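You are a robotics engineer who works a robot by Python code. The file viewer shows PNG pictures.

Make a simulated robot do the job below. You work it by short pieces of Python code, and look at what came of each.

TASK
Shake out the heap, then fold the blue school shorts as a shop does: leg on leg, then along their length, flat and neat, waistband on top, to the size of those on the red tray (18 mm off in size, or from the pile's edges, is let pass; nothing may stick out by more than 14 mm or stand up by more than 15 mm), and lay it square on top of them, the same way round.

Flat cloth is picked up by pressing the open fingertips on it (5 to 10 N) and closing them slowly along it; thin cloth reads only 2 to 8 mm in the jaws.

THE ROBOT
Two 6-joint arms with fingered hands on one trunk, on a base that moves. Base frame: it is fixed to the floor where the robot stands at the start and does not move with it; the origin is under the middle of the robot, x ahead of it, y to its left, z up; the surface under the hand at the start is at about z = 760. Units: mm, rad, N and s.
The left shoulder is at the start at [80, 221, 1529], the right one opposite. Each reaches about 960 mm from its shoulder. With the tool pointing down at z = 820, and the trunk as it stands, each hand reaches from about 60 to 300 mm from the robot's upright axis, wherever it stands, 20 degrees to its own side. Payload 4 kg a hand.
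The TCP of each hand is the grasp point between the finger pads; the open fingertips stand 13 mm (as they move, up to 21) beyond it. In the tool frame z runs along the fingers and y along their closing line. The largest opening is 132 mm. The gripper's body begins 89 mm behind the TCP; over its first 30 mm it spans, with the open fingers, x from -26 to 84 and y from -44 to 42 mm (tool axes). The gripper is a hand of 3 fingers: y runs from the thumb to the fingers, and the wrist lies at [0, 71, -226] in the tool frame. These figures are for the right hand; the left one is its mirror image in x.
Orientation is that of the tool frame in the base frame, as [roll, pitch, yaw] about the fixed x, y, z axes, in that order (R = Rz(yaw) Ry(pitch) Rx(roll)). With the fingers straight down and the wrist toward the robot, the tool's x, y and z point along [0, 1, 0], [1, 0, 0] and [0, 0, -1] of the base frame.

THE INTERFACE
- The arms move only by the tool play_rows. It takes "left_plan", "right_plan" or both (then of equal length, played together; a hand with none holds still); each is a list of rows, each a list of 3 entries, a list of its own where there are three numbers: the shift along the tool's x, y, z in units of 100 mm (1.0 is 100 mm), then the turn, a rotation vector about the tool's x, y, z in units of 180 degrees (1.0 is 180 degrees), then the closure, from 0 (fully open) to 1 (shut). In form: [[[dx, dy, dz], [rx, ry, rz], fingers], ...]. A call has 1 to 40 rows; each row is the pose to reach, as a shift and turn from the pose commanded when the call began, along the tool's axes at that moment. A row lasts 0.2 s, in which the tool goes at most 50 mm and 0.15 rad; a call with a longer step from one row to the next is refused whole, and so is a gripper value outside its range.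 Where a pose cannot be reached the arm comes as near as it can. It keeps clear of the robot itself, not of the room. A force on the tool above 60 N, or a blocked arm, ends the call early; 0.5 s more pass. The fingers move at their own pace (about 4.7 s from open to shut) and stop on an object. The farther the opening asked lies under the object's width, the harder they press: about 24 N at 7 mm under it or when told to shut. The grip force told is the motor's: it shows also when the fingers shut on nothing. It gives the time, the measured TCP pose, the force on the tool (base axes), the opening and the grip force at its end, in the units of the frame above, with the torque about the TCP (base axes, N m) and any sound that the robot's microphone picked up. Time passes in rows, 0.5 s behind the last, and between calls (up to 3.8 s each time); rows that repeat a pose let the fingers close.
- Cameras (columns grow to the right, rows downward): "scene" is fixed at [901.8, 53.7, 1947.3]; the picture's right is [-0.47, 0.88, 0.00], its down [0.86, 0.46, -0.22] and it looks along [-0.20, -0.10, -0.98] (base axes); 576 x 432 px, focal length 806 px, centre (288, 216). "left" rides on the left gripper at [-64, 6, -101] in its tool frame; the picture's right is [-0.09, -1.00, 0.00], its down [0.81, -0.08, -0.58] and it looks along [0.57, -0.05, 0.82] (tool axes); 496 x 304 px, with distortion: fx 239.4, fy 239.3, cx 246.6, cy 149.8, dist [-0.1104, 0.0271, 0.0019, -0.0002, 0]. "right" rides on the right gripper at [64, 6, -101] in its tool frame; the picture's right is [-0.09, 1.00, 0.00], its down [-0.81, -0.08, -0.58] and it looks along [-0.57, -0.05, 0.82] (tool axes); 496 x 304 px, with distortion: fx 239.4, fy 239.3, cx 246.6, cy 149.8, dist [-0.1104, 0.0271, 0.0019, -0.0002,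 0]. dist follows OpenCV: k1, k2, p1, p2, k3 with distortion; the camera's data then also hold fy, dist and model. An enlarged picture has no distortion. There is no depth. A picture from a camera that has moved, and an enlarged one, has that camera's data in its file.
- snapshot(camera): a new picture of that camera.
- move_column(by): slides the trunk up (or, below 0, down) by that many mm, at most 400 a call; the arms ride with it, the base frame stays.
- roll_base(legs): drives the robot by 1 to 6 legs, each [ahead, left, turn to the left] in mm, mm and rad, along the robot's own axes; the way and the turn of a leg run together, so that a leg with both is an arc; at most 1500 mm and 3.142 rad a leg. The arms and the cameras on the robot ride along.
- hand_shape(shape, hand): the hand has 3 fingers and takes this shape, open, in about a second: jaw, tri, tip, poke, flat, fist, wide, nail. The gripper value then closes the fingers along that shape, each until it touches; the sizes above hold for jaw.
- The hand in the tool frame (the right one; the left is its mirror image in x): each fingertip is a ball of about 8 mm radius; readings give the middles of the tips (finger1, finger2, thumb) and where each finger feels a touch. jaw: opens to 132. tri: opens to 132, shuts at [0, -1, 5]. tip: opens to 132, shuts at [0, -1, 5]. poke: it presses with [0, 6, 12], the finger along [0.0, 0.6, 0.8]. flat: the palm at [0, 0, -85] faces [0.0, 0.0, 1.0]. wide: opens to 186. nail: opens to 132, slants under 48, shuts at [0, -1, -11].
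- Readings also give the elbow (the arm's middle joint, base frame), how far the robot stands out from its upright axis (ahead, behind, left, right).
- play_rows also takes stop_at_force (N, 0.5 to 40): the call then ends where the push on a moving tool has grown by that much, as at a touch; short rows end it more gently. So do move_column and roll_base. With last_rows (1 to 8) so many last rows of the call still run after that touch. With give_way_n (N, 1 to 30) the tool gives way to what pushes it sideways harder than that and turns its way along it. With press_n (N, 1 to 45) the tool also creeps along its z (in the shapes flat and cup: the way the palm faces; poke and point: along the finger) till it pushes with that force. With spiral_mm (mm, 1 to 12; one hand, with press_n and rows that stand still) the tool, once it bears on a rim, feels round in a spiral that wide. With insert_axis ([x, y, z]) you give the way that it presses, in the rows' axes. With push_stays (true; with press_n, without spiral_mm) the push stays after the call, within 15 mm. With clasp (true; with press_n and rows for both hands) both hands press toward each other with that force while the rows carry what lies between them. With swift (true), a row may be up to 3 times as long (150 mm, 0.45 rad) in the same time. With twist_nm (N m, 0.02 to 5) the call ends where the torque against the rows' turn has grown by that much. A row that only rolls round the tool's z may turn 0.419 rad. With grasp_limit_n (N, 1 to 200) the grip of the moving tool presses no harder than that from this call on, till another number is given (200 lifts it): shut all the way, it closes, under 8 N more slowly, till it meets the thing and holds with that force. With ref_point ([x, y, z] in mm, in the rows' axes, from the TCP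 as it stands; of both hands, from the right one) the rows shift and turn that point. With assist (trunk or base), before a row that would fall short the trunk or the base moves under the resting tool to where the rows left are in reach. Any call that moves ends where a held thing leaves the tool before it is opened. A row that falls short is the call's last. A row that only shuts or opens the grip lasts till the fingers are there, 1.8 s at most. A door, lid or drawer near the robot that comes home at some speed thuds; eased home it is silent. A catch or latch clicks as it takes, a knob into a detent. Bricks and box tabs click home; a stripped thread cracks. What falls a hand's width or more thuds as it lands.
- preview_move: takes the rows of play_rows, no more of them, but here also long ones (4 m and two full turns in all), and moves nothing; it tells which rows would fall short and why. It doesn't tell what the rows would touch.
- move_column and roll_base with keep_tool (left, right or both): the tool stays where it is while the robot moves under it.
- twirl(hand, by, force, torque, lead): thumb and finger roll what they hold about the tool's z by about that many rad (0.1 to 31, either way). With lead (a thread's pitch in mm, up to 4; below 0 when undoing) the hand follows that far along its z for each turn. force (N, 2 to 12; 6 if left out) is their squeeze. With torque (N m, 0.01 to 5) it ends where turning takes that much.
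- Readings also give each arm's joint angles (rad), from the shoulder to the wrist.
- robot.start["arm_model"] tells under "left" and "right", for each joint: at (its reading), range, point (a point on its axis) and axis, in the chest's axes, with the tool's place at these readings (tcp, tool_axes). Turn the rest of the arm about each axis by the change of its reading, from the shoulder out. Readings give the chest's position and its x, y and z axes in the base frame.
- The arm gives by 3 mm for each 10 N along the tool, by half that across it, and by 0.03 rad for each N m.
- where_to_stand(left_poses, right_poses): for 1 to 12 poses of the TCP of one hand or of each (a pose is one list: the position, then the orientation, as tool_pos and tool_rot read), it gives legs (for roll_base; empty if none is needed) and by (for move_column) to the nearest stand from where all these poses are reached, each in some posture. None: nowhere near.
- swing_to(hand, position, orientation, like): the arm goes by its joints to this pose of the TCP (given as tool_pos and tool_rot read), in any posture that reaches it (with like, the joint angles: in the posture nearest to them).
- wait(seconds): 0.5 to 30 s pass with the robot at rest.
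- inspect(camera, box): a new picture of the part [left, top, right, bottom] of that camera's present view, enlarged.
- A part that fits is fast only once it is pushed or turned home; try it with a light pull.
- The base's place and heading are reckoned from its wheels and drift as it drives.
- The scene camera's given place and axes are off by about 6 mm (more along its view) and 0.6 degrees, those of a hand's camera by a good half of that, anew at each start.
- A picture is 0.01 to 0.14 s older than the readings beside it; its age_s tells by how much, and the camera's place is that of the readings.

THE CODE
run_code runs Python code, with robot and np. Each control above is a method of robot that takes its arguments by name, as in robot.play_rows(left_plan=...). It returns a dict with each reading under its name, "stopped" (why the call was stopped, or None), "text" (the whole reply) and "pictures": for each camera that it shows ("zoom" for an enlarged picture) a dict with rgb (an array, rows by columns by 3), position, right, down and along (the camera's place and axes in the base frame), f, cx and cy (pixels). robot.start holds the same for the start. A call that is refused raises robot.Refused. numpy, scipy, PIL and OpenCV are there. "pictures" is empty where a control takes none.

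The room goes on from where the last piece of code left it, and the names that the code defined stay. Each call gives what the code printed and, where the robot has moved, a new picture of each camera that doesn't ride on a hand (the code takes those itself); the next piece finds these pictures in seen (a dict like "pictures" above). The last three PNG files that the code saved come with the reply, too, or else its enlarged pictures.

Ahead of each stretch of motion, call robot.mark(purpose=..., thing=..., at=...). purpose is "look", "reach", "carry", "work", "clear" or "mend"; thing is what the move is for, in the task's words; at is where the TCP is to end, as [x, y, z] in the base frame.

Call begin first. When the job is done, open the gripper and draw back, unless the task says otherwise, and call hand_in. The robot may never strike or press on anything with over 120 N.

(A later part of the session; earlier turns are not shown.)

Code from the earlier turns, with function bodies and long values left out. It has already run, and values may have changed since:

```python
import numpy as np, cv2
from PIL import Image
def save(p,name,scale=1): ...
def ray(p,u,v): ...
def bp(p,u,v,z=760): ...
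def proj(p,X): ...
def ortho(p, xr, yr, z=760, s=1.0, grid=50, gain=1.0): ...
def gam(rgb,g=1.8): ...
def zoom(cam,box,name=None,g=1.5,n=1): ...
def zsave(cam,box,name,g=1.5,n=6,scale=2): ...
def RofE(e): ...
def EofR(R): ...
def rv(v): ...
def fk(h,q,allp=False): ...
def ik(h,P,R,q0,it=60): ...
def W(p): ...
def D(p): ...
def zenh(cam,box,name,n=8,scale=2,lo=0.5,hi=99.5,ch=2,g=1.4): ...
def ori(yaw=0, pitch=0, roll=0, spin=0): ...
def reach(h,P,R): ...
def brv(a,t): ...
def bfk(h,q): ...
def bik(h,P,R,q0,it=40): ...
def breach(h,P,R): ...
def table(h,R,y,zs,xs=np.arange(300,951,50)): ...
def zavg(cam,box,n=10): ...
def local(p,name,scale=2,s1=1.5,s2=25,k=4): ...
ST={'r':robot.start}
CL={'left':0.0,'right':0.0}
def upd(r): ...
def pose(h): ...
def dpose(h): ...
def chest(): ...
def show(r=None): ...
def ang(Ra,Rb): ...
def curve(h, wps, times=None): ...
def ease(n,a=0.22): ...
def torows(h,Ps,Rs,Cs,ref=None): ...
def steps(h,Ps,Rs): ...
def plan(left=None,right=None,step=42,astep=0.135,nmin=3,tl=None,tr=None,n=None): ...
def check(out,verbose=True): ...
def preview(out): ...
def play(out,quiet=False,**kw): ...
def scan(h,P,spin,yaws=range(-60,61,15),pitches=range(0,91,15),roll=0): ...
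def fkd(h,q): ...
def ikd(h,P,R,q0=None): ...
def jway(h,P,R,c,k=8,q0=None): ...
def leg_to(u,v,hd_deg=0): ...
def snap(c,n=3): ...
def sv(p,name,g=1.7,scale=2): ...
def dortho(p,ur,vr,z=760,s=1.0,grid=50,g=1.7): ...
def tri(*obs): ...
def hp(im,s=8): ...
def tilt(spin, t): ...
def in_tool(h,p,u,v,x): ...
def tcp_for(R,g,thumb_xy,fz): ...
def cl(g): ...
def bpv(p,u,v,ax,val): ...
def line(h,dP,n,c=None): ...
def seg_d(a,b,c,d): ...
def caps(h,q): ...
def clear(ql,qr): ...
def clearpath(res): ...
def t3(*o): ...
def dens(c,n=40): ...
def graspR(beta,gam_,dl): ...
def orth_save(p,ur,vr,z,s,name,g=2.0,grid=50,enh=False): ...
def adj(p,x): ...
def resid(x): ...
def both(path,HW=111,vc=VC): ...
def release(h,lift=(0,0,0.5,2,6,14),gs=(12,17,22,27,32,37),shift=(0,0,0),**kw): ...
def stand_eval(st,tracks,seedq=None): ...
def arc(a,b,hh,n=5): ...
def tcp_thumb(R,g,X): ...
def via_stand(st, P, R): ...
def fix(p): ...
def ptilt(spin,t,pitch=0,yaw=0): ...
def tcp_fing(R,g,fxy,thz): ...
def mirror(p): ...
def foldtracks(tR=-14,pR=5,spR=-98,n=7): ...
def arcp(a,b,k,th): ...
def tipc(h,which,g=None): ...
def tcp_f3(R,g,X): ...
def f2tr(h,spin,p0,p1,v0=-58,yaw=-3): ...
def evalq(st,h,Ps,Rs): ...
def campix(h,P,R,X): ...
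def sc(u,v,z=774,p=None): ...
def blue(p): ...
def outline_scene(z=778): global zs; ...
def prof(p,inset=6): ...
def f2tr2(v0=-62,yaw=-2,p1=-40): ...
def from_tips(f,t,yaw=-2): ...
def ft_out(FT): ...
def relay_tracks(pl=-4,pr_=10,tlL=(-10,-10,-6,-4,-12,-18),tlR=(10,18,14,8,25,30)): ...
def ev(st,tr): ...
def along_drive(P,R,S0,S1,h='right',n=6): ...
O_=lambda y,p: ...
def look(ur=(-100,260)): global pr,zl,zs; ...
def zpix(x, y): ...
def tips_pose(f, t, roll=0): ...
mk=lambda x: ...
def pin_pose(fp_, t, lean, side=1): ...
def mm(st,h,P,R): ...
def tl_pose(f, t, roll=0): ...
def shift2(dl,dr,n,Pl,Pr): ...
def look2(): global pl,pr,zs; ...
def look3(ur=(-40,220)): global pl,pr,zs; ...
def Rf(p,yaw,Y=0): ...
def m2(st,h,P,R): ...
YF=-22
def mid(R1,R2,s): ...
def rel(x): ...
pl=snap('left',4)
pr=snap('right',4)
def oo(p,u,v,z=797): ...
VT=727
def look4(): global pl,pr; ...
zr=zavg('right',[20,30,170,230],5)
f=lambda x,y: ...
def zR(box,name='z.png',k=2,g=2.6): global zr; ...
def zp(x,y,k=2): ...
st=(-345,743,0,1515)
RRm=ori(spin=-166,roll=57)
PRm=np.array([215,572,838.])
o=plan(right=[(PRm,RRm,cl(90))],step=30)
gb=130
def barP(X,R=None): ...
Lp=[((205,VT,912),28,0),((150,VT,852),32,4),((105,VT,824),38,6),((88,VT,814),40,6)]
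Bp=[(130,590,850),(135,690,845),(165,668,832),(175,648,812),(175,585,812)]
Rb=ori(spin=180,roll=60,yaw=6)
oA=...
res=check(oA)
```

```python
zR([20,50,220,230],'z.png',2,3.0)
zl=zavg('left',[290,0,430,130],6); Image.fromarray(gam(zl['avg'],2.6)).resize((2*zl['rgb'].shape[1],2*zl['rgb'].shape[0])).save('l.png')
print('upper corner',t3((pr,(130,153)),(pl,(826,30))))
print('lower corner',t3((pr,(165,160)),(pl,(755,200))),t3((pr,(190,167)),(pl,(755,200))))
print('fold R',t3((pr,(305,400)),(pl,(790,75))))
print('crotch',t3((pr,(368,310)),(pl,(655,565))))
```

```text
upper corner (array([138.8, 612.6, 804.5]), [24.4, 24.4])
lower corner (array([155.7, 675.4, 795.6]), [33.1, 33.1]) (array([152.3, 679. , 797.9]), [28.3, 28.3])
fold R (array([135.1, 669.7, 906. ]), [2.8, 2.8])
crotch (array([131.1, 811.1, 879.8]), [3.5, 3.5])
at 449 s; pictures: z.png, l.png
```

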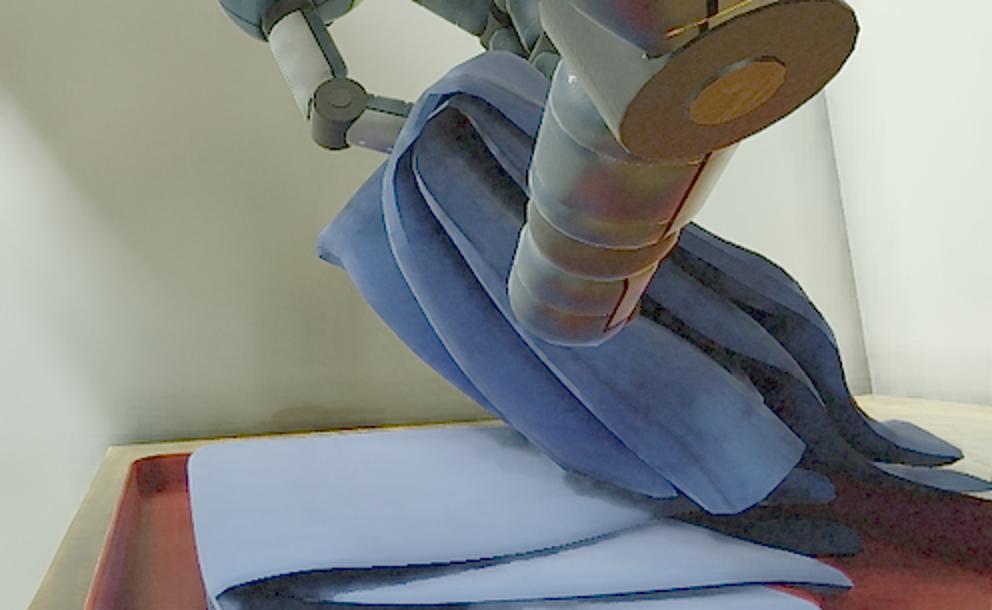

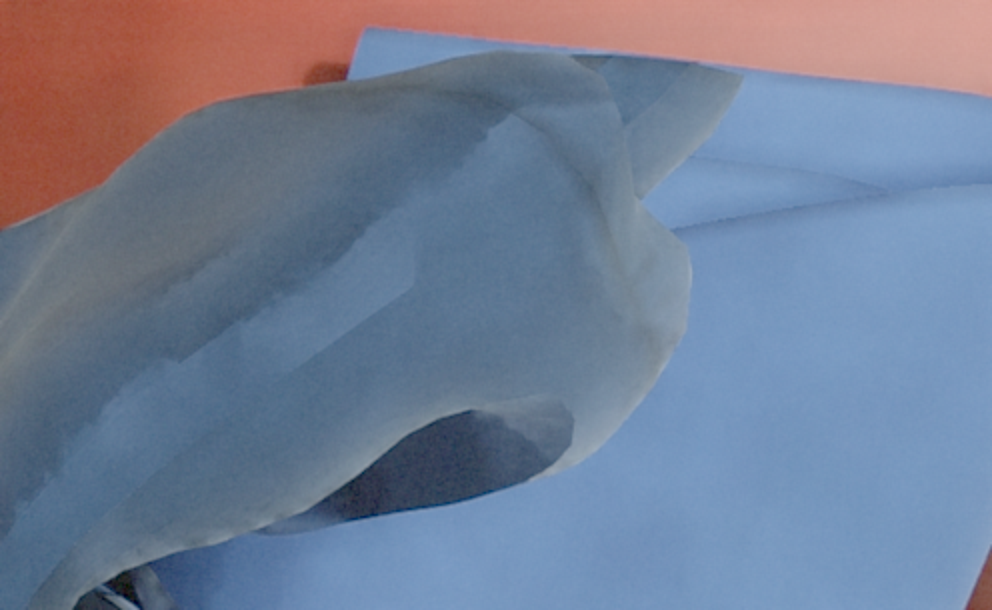

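```python
def curve3(pa,A,pb,B):
    # for each point of curve A find the best epipolar match on polyline B (pixels in own picture)
    B=np.array(B,float); Bs=np.concatenate([np.linspace(B[i],B[i+1],25) for i in range(len(B)-1)]); o=[]
    for a in A:
        c=[tri((pa,a[0],a[1]),(pb,b[0],b[1])) for b in Bs]; k=int(np.argmin([x[1][0] for x in c])); o.append((c[k][0].round().tolist(),c[k][1][0]))
    return o
zq=lambda x,y:np.array(zp(x,y)[1])/2
low=[zq(*p) for p in [(420,105),(390,165),(385,215),(400,275),(440,350),(500,415),(565,470),(620,490),(675,497)]]
up=[zq(*p) for p in [(440,110),(415,160),(440,230),(500,310),(600,410),(680,490),(715,513),(745,510),(805,447)]]
print('low',*curve3(zl,np.array([(690,280),(665,365),(600,445),(572,420),(530,482),(440,505),(350,520),(260,533)])/2,zr,low),sep='\n')
print('up',*curve3(zl,np.array([(640,195),(700,140),(742,75),(690,62)])/2,zr,up),sep='\n')
for p in low: print([bpv(zr,*p,1,v).round().tolist() for v in (660,680,700)])
```

```text
low
([125.0, 672.0, 877.0], 1.0)
([126.0, 681.0, 878.0], 2.4)
([129.0, 691.0, 880.0], 2.0)
([131.0, 689.0, 880.0], 0.0)
([134.0, 697.0, 882.0], 0.0)
([142.0, 701.0, 903.0], 0.0)
([149.0, 704.0, 914.0], 0.1)
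([177.0, 714.0, 802.0], 0.1)
up
([133.0, 667.0, 891.0], 1.2)
([130.0, 661.0, 890.0], 2.0)
([128.0, 654.0, 888.0], 1.9)
([131.0, 655.0, 890.0], 0.0)
[[135.0, 660.0, 905.0], [142.0, 680.0, 911.0], [150.0, 700.0, 916.0]]
[[125.0, 660.0, 889.0], [131.0, 680.0, 893.0], [138.0, 700.0, 897.0]]
[[122.0, 660.0, 875.0], [128.0, 680.0, 878.0], [134.0, 700.0, 880.0]]
[[124.0, 660.0, 858.0], [131.0, 680.0, 859.0], [137.0, 700.0, 860.0]]
[[133.0, 660.0, 837.0], [140.0, 680.0, 835.0], [147.0, 700.0, 834.0]]
[[147.0, 660.0, 818.0], [155.0, 680.0, 815.0], [164.0, 700.0, 812.0]]
[[162.0, 660.0, 802.0], [172.0, 680.0, 798.0], [182.0, 700.0, 793.0]]
[[175.0, 660.0, 796.0], [187.0, 680.0, 791.0], [198.0, 700.0, 786.0]]
[[189.0, 660.0, 793.0], [202.0, 680.0, 788.0], [214.0, 700.0, 782.0]]
at 449 s; pictures: none, as the robot has not moved
```

```python
Rb=ori(spin=180,roll=54,yaw=4)
oB=plan(right=[(barP((110,640,828)),Rb,cl(gb)),(barP((111,704,812)),Rb,cl(gb))],step=24)
res=check(oB); clearpath(res)
P=oB['right'][0][-1]; print('camera',(P+Rb@[64,6,-101]).round(),(P+Rb@[86,6,-89]).round(),'low finger',(P+Rb@[12,73,5]).round())
r=play(oB,stop_at_force=6); look4(); print(tipc('right','t').round(1))
```

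```text
right rows 7 max err 0.0 min margin 0.53 at 6 end q [ 0.07 -0.2   0.    1.28  1.37 -0.79  2.47] max dq 0.10
arm gap (92, 'th2', 'th') at 6 end (92, 'th2', 'th')
camera [ 40. 576. 822.] [ 40. 573. 797.] low finger [-35. 687. 802.]
t 454.8 stopped None chest [-345.  744. 1515.] base [518.3, 817.5, -0.325]
  left desk [186.2 727.4 913.4] z [ 0.47 -0.33 -0.82] y [0.88 0.08 0.47] F [-0.   0.4 -0.9] gap 6.6 grip 12.4 q [-0.37  0.16  0.    1.47  0.37 -1.71  0.27]
  right desk [ 37.6 695.4 814.6] z [-0.06  0.81 -0.58] y [-1.   -0.07  0.01] F [-5.  -3.6 -3.4] gap 130.7 grip 0.0 q [ 0.07 -0.2   0.    1.29  1.37 -0.8   2.47]
   right joints allow a turn about the tool's z of [0.175, -5.76]
   stops so far 1
Traceback (most recent call last):
  File "code258", line 5, in <module>
    r=play(oB,stop_at_force=6); look4(); print(tipc('right','t').round(1))
                                               ~~~~^^^^^^^^^^^^^
  File "code104", line 2, in tipc
    P,R=dpose(h); g=ST['r'][h+'_opening'] if g is None else g
                    ~~~~~~~^^^^^^^^^^^^^^
KeyError: 'right_opening'
at 455 s; pictures: scene, l.png, r.png
```

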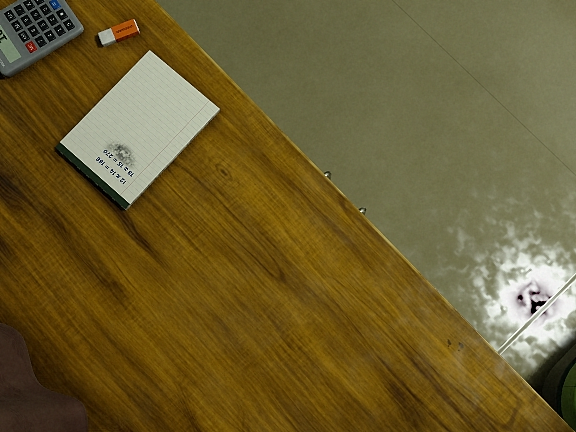

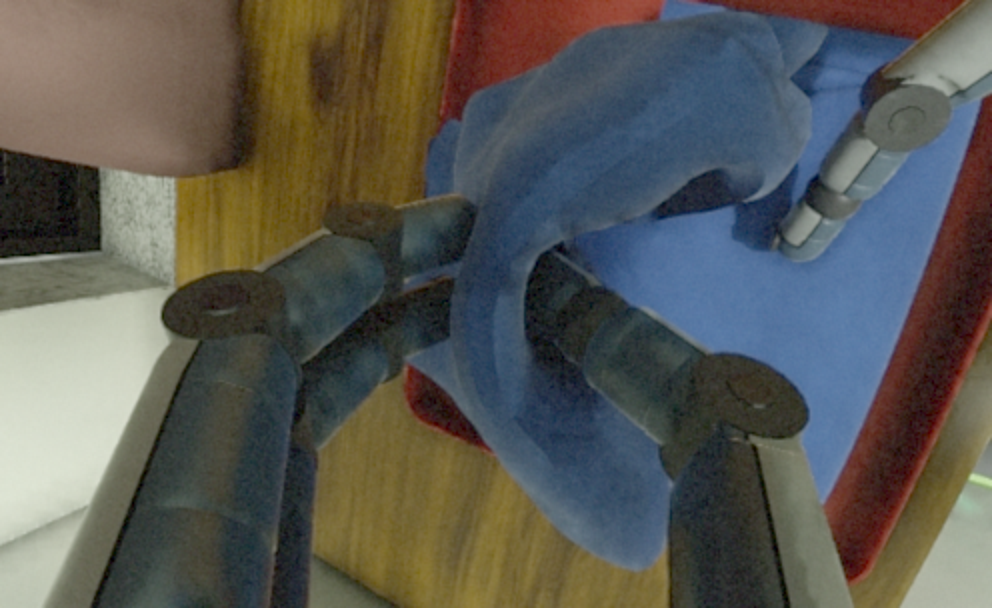

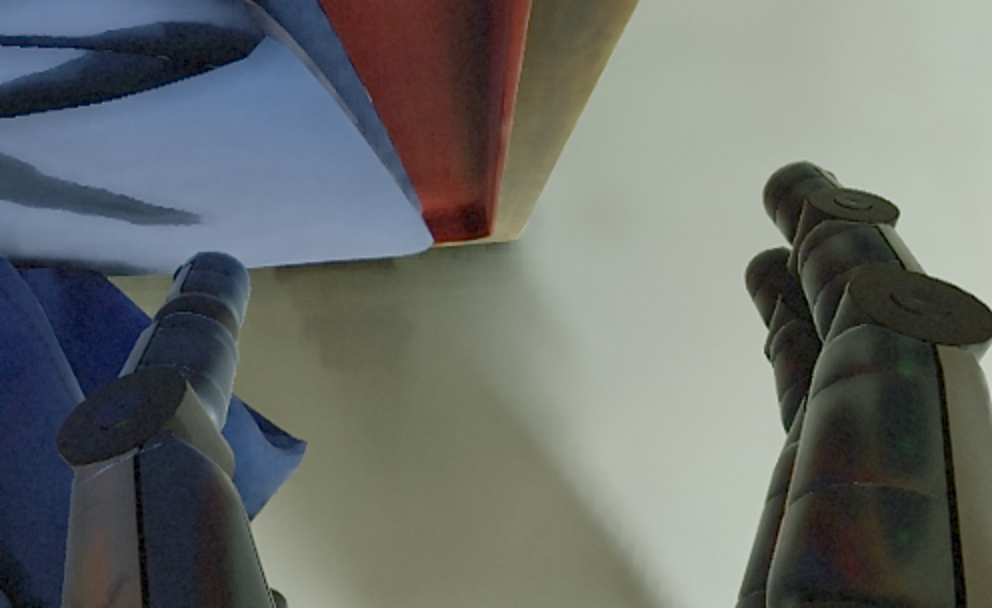

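```python
oC=plan(left=[((186,VT,912),Rf(28,YF,5),1),((176,VT,890),Rf(30,YF,5),1),((150,VT,858),Rf(33,YF,5),1)],
        right=[(barP((120,714,812)),Rb,cl(gb)),(barP((148,706,816)),Rb,cl(gb)),(barP((160,680,816)),Rb,cl(gb))],step=12,tl=[0.25,0.6,1],tr=[0.25,0.6,1])
res=check(oC); clearpath(res)
r=play(oC); look4()
```

```text
left rows 12 max err 0.0 min margin 0.30 at 0 end q [-0.42  0.05  0.    1.42  0.33 -1.47  0.24] max dq 0.04
right rows 12 max err 0.0 min margin 0.50 at 6 end q [ 0.14 -0.07  0.    1.17  1.34 -0.86  2.47] max dq 0.02
arm gap (46, 'th2', 'fing2') at 11 end (46, 'th2', 'fing2')
t 457.8 stopped None chest [-345.  744. 1515.] base [518.3, 817.5, -0.325]
  left desk [149.9 726.6 857.9] z [ 0.53 -0.33 -0.78] y [0.84 0.07 0.54] F [0.5 0.2 0.5] gap 6.6 grip 5.2 q [-0.42  0.04  0.    1.44  0.34 -1.48  0.24]
  right desk [ 86.4 671.9 818.5] z [-0.06  0.81 -0.59] y [-1.   -0.07 -0.  ] F [-4.6 -2.3 -3.3] gap 130.7 grip 0.1 q [ 0.14 -0.08  0.    1.19  1.33 -0.86  2.48]
   left joints allow a turn about the tool's z of [3.316, -2.443]
   right joints allow a turn about the tool's z of [0.175, -1.396]
   stops so far 1
at 458 s; pictures: scene, l.png, r.png
```

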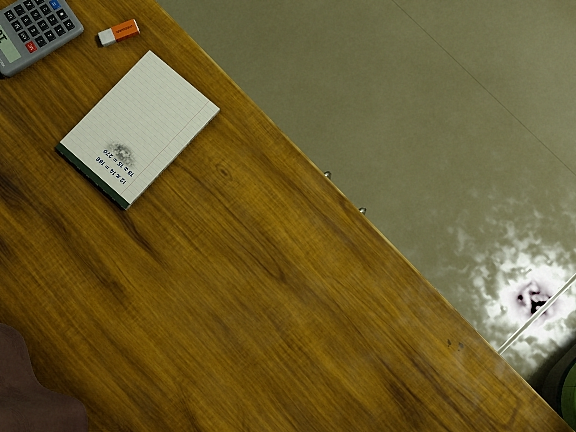

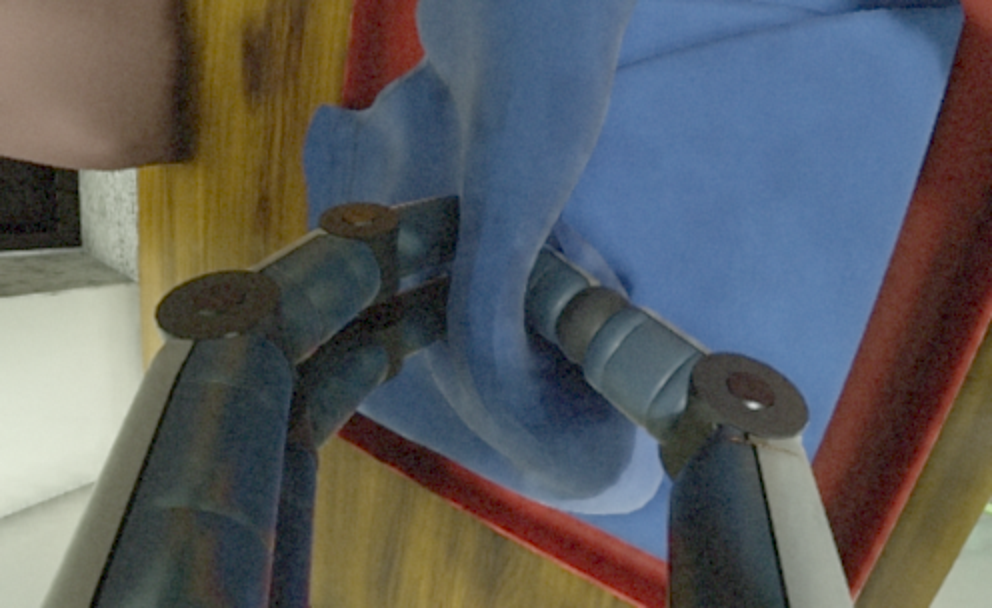

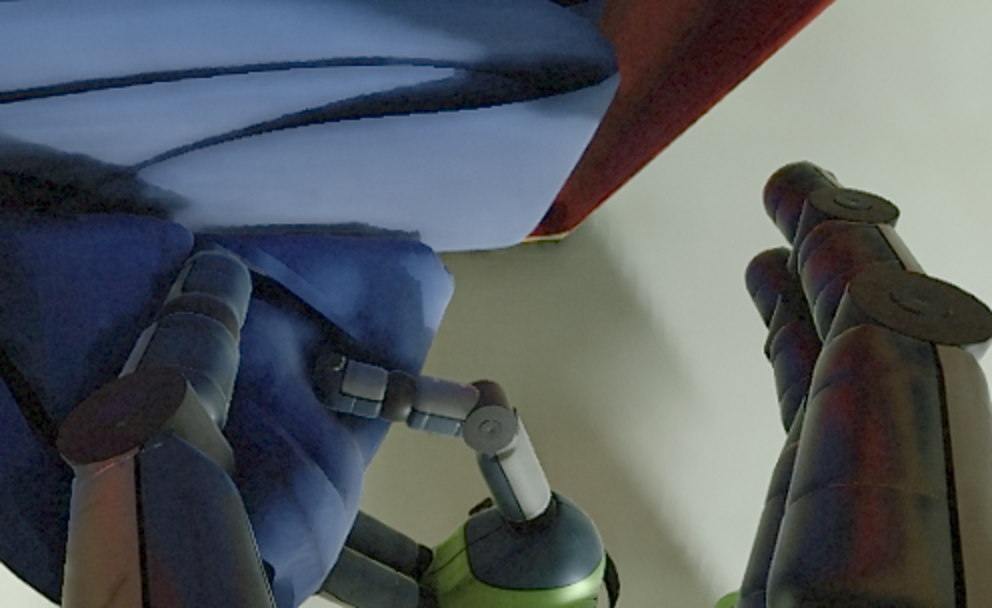

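```python
zR([0,80,250,304],'z.png',2,3.0)
zl=zavg('left',[200,90,380,290],6); Image.fromarray(gam(zl['avg'],2.4)).resize((2*zl['rgb'].shape[1],2*zl['rgb'].shape[0])).save('l.png')
for x,y in [(560,235),(600,255),(630,290),(665,490),(620,513)]: print('L',(x,y),[D(bp(pl,x/2,y/2,z)).round().tolist() for z in (790,800,820)])
for x,y in [(200,235),(300,238),(415,240),(452,280),(185,230),(100,213)]: print('R',(x,y),[bpv(pr,x/2,y/2,1,v).round().tolist() for v in (700,740,780,820)])
```

```text
L (560, 235) [[162.0, 720.0, 790.0], [158.0, 719.0, 800.0], [150.0, 716.0, 820.0]]
L (600, 255) [[145.0, 723.0, 790.0], [142.0, 722.0, 800.0], [136.0, 719.0, 820.0]]
L (630, 290) [[131.0, 733.0, 790.0], [129.0, 731.0, 800.0], [125.0, 727.0, 820.0]]
L (665, 490) [[100.0, 803.0, 790.0], [100.0, 797.0, 800.0], [99.0, 785.0, 820.0]]
L (620, 513) [[113.0, 821.0, 790.0], [112.0, 814.0, 800.0], [110.0, 799.0, 820.0]]
R (200, 235) [[178.0, 700.0, 795.0], [203.0, 740.0, 787.0], [227.0, 780.0, 779.0], [251.0, 820.0, 770.0]]
R (300, 238) [[146.0, 700.0, 799.0], [161.0, 740.0, 792.0], [176.0, 780.0, 785.0], [191.0, 820.0, 777.0]]
R (415, 240) [[110.0, 700.0, 803.0], [115.0, 740.0, 796.0], [120.0, 780.0, 790.0], [126.0, 820.0, 784.0]]
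R (452, 280) [[99.0, 700.0, 816.0], [101.0, 740.0, 813.0], [104.0, 780.0, 811.0], [106.0, 820.0, 808.0]]
R (185, 230) [[184.0, 700.0, 793.0], [209.0, 740.0, 784.0], [234.0, 780.0, 775.0], [260.0, 820.0, 766.0]]
R (100, 213) [[213.0, 700.0, 785.0], [247.0, 740.0, 773.0], [280.0, 780.0, 762.0], [314.0, 820.0, 751.0]]
at 458 s; pictures: z.png, l.png
```

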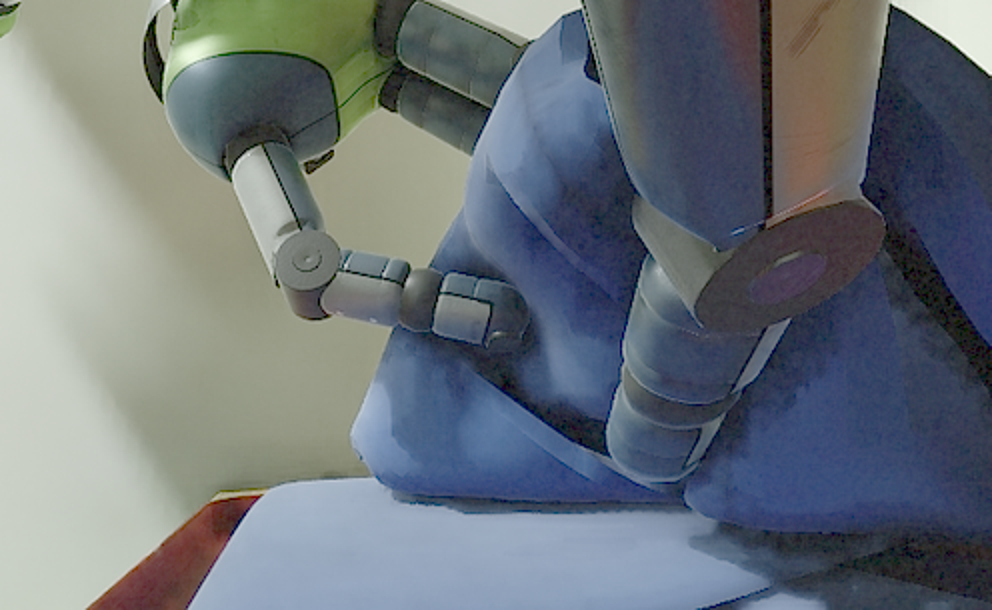

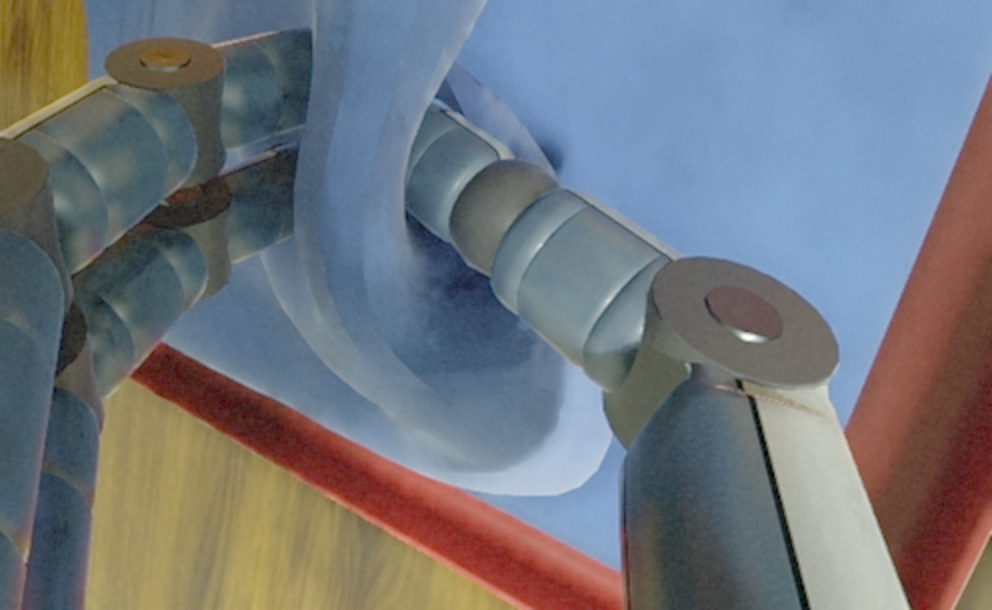

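```python
Rg2=ori(spin=180,roll=52,yaw=-6,pitch=6); g2=104
def fP(X,R,g): return tcp_f3(R,g,X)
PL1=np.array([172,VT,894.])
oD=plan(left=[((160,VT,874),Rf(31,YF,4),1),(PL1,Rf(28,YF,3),1)],
        right=[(barP((160,630,822)),Rb,cl(gb)),(barP((175,596,845)),Rb,cl(118)),(fP((88,618,880),Rg2,g2),Rg2,cl(g2))],step=20,tl=[0.5,1],tr=[0.35,0.62,1])
res=check(oD); clearpath(res)
for P,R,c in list(zip(*oD['right']))[::2]:
    gg=132*(1-c); print(P.round(),(P+R@[0,gg/2+8,5]).round(),(P+R@[0,-gg/2-8.6,4]).round())
r=play(oD); look4()
```

```text
left rows 13 max err 0.0 min margin 0.34 at 12 end q [-0.37  0.14  0.    1.43  0.37 -1.67  0.22] max dq 0.02
right rows 13 max err 0.0 min margin 0.36 at 12 end q [ 0.27 -0.1   0.    1.43  1.23 -0.84  2.64] max dq 0.07
arm gap (48, 'th2', 'fing2') at 0 end (78, 'fing2', 'fing2')
[ 86. 669. 819.] [ 13. 668. 816.] [160. 678. 816.]
[ 86. 649. 820.] [ 13. 648. 817.] [160. 657. 818.]
[ 87. 621. 825.] [ 14. 620. 822.] [160. 630. 822.]
[ 96. 591. 840.] [ 28. 591. 837.] [165. 599. 838.]
[113. 588. 860.] [ 49. 592. 855.] [178. 592. 860.]
[136. 599. 881.] [ 76. 607. 873.] [198. 597. 884.]
[146. 608. 889.] [ 88. 618. 880.] [207. 605. 893.]
t 460.9 stopped None chest [-345.  743. 1515.] base [518.3, 817.5, -0.325]
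  left desk [172.1 727.3 894.2] z [ 0.46 -0.35 -0.82] y [0.88 0.04 0.47] F [-0.1  0.5 -0.6] gap 6.6 grip 5.7 q [-0.38  0.13  0.    1.45  0.36 -1.67  0.22]
  right desk [146.5 608.  889.5] z [ 0.14  0.78 -0.61] y [-0.99  0.1  -0.1 ] F [-3.7 -2.  -4.1] gap 104.5 grip 0.2 q [ 0.27 -0.11  0.    1.45  1.22 -0.85  2.65]
   left joints allow a turn about the tool's z of [3.316, -2.618]
   right joints allow a turn about the tool's z of [0.175, -2.094]
   stops so far 1
at 461 s; pictures: scene, l.png, r.png
```

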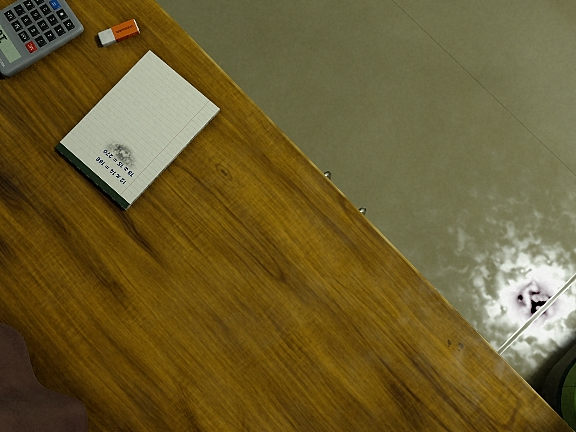

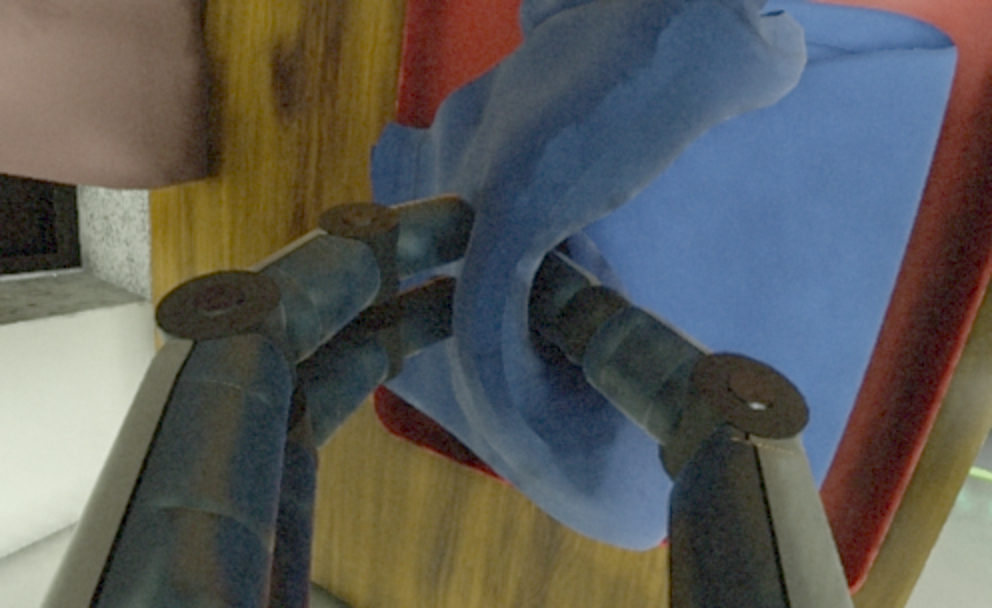

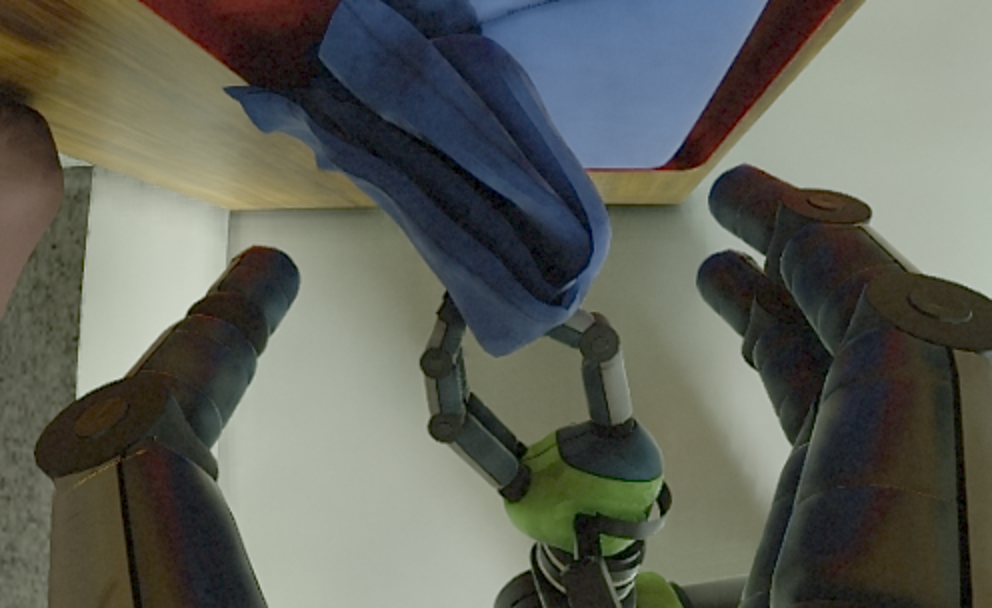

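```python
import inspect as _i
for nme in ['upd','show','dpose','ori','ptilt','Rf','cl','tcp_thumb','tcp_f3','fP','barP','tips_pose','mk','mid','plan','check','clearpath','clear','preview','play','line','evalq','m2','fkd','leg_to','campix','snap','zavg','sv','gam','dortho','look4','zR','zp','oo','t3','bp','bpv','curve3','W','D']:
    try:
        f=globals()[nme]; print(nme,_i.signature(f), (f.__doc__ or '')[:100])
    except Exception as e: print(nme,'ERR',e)
print(ST.keys())
look4()
print(dpose('left'),dpose('right'),CL)
```

```text
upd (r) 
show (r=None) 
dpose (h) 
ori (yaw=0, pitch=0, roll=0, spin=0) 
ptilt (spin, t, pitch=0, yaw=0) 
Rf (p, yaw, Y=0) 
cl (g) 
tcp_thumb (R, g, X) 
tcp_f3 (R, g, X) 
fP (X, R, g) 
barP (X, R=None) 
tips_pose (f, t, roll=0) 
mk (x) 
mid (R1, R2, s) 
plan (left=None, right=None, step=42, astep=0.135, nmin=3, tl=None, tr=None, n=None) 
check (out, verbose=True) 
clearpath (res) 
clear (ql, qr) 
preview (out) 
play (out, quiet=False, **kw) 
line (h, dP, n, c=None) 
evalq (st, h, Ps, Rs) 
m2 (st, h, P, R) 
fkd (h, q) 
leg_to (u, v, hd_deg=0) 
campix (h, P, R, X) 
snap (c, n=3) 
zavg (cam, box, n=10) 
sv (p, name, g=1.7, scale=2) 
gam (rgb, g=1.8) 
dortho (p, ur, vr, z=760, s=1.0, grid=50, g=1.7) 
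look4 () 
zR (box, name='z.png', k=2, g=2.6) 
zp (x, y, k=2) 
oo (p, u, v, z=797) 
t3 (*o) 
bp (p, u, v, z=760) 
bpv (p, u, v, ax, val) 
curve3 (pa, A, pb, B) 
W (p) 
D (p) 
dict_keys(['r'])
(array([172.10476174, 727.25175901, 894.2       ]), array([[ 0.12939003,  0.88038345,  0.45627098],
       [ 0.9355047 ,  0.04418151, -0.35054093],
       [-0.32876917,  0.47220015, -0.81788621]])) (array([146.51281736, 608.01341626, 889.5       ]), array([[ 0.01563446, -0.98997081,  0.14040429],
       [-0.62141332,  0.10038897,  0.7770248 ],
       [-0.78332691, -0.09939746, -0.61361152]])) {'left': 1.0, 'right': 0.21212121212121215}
at 461 s; pictures: l.png, r.png
```

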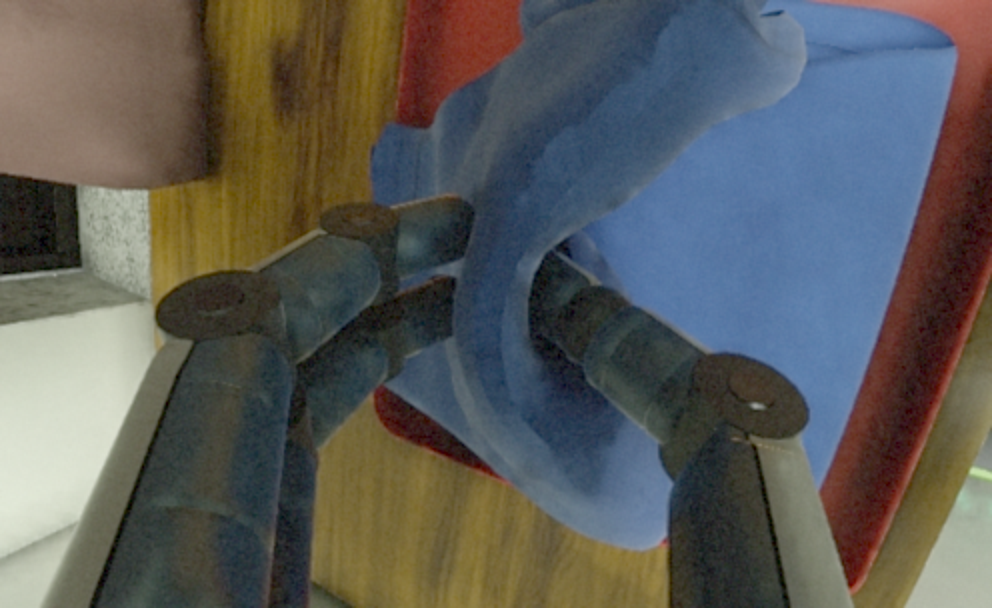

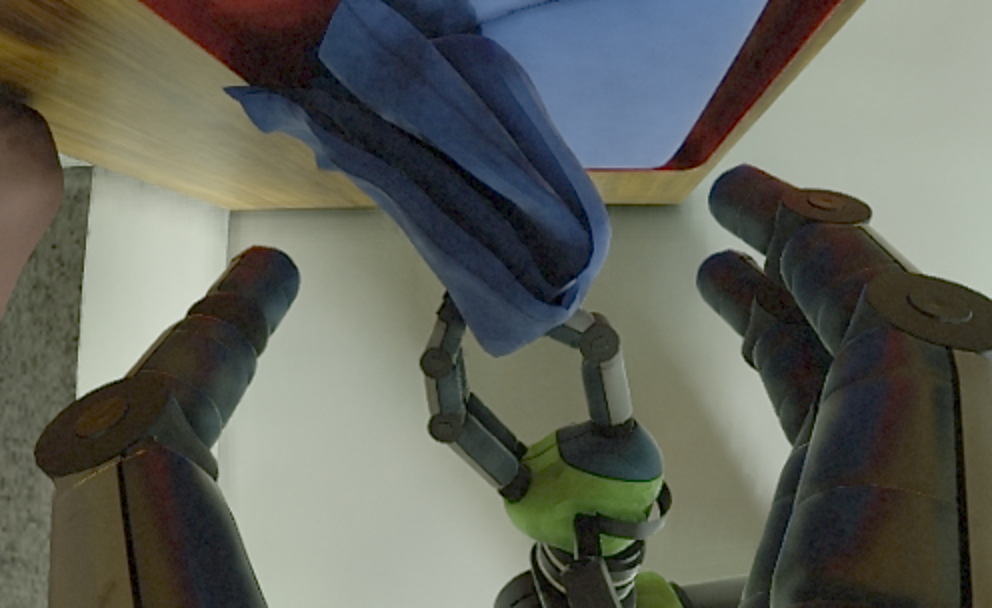

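```python
zR([90,0,350,200],'z.png',k=2,g=2.2)
print(zr['position'],D(zr['position']), D(pl['position']), D(pr['position']))
r=ST['r']
for k,v in r.items():
    if k not in('pictures','text'): print(k,v)
```

```text
[881.3 421.3 900.3] [127.95722815 490.15337167 900.3       ] [ 123.25184054  702.08050379 1000.3       ] [127.95722815 490.15337167 900.3       ]
stopped None
clock 460.9
left_tool_pos [1000.6, 630.9, 894.2]
left_tool_rot [2.618, 0.335, 1.1]
left_ft_force [0.1, 0.5, -0.6]
left_ft_torque [-0.08, -0.01, 0.0]
left_finger_gap 6.6
left_grip_force 5.7
left_shape jaw
left_fingertips [[-12.2, 11.1, 5.5], [12.5, 11.0, 5.1], [-0.2, -10.6, 4.7]]
left_joint angles [-0.379, 0.127, 0.0, 1.452, 0.365, -1.669, 0.225]
left_elbow [726.0, 945.0, 1148.0]
right_tool_pos [937.4, 526.6, 889.5]
right_tool_rot [-2.981, 0.9, -1.879]
right_ft_force [-4.2, -0.7, -4.1]
right_ft_torque [0.47, -0.76, -0.35]
right_finger_gap 104.5
right_grip_force 0.2
right_shape jaw
right_fingertips [[12.2, 58.9, 4.4], [-11.5, 59.8, 6.8], [-0.3, -60.6, 4.2]]
right_joint angles [0.271, -0.11, 0.0, 1.447, 1.218, -0.852, 2.649]
right_elbow [517.0, 584.0, 1138.0]
left joints allow a turn about the tool's z of [3.316, -2.618]
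right joints allow a turn about the tool's z of [0.175, -2.094]
trunk travel left (down, up) [-767.0, 73.0]
robot x, y, heading [518.3, 817.5, -0.325]
stands out [560.0, 290.0, 310.0, 370.0]
chest position [517.4, 815.4, 1515.2]
chest axes [[0.947, -0.3213, -0.0019], [0.3213, 0.947, 0.0005], [0.0016, -0.001, 1.0]]
stops so far 1
at 461 s; pictures: z.png
```

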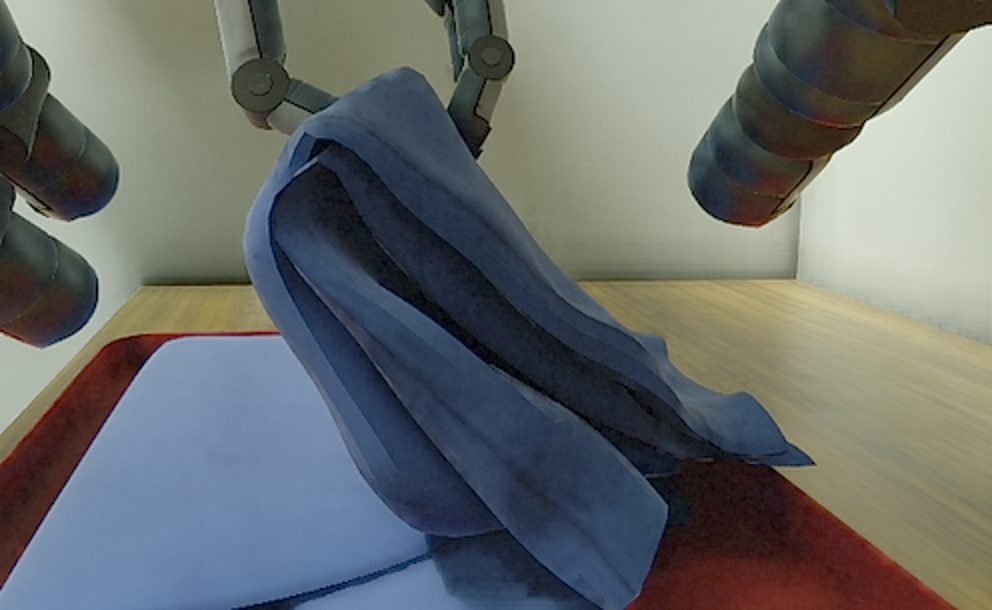

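```python
import dis
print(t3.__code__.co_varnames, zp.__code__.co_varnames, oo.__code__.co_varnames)
print(zp(300,150))
try:
    print(t3((pl,(780,15)),(pr,(580,300))))
    print(t3((pl,(803,50)),(pr,(608,235))))
    print(t3((pl,(750,3)),(pr,(560,315))))
except Exception as e: print('E',e)
z=zavg('left',[230,0,450,135],n=6)
from PIL import Image
Image.fromarray(gam(z['rgb'],2.0)).resize((992,608)).save('zl.png')
print({k:(v if k!='rgb' else v.shape) for k,v in z.items()})
```

```text
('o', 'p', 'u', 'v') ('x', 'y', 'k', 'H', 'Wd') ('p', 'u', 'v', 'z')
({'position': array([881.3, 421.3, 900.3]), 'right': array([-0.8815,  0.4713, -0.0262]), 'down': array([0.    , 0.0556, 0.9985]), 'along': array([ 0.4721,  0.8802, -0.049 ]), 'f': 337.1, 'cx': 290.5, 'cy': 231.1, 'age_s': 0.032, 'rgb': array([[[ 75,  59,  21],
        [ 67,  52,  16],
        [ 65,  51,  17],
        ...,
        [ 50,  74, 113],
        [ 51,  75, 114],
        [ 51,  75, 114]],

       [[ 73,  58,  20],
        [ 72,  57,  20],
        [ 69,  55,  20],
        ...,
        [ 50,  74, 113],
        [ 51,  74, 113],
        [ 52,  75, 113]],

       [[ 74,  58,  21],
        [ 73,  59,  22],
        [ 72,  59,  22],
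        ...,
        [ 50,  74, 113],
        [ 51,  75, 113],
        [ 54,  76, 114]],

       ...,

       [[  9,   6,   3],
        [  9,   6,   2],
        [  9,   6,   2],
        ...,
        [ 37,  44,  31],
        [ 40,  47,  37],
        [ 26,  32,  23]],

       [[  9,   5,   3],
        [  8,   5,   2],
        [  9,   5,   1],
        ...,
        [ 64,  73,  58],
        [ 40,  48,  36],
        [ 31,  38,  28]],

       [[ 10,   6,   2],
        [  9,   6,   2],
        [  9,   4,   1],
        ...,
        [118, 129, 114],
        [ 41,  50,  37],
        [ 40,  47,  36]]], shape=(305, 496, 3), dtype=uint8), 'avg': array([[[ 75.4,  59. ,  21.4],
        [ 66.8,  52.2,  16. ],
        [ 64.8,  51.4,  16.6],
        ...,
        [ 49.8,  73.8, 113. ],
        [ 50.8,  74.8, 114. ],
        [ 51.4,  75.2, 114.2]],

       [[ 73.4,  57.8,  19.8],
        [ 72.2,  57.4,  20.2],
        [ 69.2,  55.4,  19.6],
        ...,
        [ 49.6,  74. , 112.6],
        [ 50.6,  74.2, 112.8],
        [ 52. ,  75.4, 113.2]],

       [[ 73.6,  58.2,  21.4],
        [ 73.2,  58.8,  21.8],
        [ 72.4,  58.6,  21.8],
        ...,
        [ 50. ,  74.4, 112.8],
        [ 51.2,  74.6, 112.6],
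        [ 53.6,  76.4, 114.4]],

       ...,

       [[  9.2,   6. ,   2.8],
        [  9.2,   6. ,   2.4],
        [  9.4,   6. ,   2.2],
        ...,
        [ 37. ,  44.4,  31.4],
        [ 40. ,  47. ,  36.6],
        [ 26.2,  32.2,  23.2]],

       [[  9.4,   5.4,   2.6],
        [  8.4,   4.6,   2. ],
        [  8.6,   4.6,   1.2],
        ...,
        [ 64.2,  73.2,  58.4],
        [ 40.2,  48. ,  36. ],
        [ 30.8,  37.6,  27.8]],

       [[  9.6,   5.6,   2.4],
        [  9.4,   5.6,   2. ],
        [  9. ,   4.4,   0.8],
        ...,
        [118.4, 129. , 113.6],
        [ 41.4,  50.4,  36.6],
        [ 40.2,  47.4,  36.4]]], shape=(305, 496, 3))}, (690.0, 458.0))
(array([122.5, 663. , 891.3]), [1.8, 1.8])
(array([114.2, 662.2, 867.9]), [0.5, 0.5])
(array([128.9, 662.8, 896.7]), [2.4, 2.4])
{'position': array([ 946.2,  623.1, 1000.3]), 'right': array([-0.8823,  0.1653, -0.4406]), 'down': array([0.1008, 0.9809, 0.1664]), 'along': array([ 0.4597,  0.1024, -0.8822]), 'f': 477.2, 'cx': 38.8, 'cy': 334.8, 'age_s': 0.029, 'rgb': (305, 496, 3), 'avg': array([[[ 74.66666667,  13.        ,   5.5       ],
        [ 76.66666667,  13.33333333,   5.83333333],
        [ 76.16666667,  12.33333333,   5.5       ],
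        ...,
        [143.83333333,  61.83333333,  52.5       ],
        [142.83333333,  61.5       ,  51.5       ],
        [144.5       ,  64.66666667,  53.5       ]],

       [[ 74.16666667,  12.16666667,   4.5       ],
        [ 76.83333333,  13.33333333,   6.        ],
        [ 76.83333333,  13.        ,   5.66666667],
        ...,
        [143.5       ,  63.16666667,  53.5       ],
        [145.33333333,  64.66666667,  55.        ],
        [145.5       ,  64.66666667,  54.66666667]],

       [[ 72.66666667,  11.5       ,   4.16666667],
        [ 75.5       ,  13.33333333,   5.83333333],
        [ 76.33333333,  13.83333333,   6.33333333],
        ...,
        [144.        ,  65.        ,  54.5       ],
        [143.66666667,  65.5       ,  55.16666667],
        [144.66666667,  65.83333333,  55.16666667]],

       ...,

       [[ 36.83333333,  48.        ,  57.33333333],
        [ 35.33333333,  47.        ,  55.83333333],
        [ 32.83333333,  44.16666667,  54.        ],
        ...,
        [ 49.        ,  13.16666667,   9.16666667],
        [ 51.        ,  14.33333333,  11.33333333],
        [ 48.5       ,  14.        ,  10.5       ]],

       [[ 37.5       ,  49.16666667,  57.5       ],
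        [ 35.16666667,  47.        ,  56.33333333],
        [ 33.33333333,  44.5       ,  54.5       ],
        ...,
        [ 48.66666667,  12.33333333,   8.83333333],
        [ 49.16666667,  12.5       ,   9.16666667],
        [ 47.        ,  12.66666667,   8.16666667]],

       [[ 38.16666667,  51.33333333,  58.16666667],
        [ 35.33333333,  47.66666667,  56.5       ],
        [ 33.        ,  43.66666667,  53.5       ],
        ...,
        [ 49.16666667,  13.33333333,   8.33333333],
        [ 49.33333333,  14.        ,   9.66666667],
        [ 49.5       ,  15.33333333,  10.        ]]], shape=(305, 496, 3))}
at 461 s; pictures: zl.png
```

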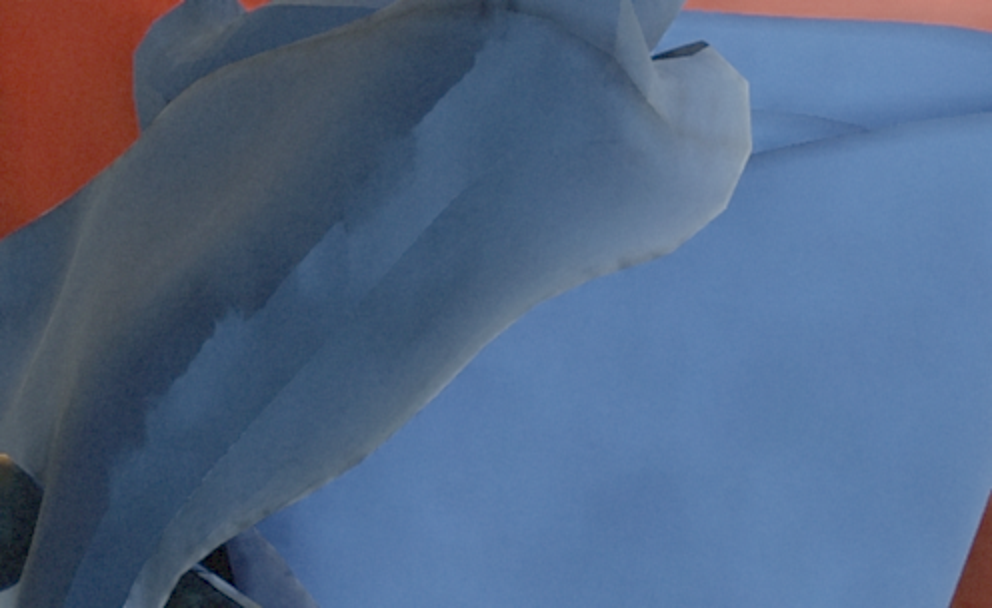

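```python
PL,RL=dpose('left'); PR,RR=dpose('right')
def fmid(P,R,g): return P+R@np.array([0,g/2+7.3,5.5])
def thm(P,R,g): return P+R@np.array([0,-g/2-8,4.3])
print(fmid(PR,RR,104.5),thm(PR,RR,104.5))
def PfromF(F,R,g): return np.array(F,float)-R@np.array([0,g/2+7.3,5.5])
Ra=ori(spin=180,roll=52,yaw=-6,pitch=12)
Rb_=ori(spin=180,roll=52,yaw=-6,pitch=18)
Rc=ori(spin=180,roll=52,yaw=-4,pitch=22)
for R in (Ra,Rb_,Rc): print(np.round(R,2))
seq=[((90,684,872),Ra,100),((118,685,873),Rb_,78),((142,679,880),Rc,52),((158,674,887),Rc,30)]
wp=[]
for F,R,g in seq:
    P=PfromF(F,R,g); wp.append((P,R,cl(g))); print(np.round(P),np.round(thm(P,R,g)))
out=plan(right=wp,step=22)
res=check(out); print(clearpath(res)); preview(out)
```

```text
[ 88.33227942 618.26521611 880.20601779] [206.76229693 605.30618715 892.85016754]
[[ 0.1  -0.97  0.21]
 [-0.63  0.1   0.77]
 [-0.77 -0.21 -0.6 ]]
[[ 0.18 -0.95  0.27]
 [-0.64  0.1   0.76]
 [-0.75 -0.31 -0.59]]
[[ 0.25 -0.92  0.29]
 [-0.63  0.06  0.77]
 [-0.73 -0.37 -0.57]]
[145. 674. 887.] [202. 671. 897.]
[160. 676. 891.] [206. 675. 903.]
[171. 673. 896.] [204. 674. 906.]
[177. 668. 898.] [200. 670. 905.]
right rows 10 max err 0.0 min margin 0.36 at 0 end q [ 0.08 -0.1   0.    1.37  1.64 -0.66  2.17] max dq 0.11
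arm gap (8, 'fing2', 'fing2') at 7 end (10, 'fing2', 'fing2')
None
every row is in reach
right fingertips at the last pose, as now bent (base frame): [[939.0, 590.0, 864.0], [938.0, 607.0, 881.0], [1040.0, 554.0, 919.0]]
at 461 s; pictures: scene
```

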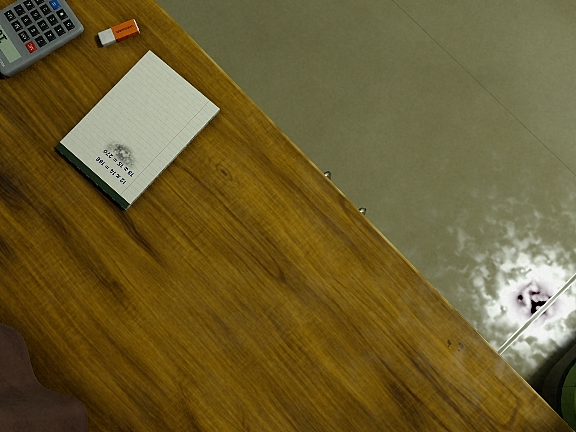

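```python
robot.mark(purpose='mend',thing='blue school shorts',at=[float(x) for x in W(wp[-1][0])])
P1=PfromF((100,684,872),Ra,92)
out=plan(right=[(PfromF((86,655,876),mid(RR,Ra,0.5),102),mid(RR,Ra,0.5),cl(102)),(P1,Ra,cl(92))],step=20)
res=check(out); play(out)
look4()
```

```text
right rows 5 max err 0.0 min margin 0.36 at 0 end q [ 0.06 -0.14  0.    1.43  1.39 -0.61  2.51] max dq 0.06
t 462.5 stopped None chest [-345.  744. 1515.] base [518.3, 817.5, -0.325]
  left desk [172.1 727.3 894.2] z [ 0.46 -0.35 -0.82] y [0.88 0.04 0.47] F [-0.1  0.5 -0.5] gap 5.9 grip 11.8 q [-0.38  0.13  0.    1.45  0.36 -1.67  0.23]
  right desk [150.8 674.3 886. ] z [ 0.21  0.77 -0.6 ] y [-0.97  0.1  -0.22] F [-3.9 -2.4 -3.4] gap 92.4 grip 0.0 q [ 0.06 -0.15  0.    1.44  1.4  -0.61  2.49]
   right joints allow a turn about the tool's z of [0.175, -5.934]
   stops so far 1
at 463 s; pictures: scene, l.png, r.png
```

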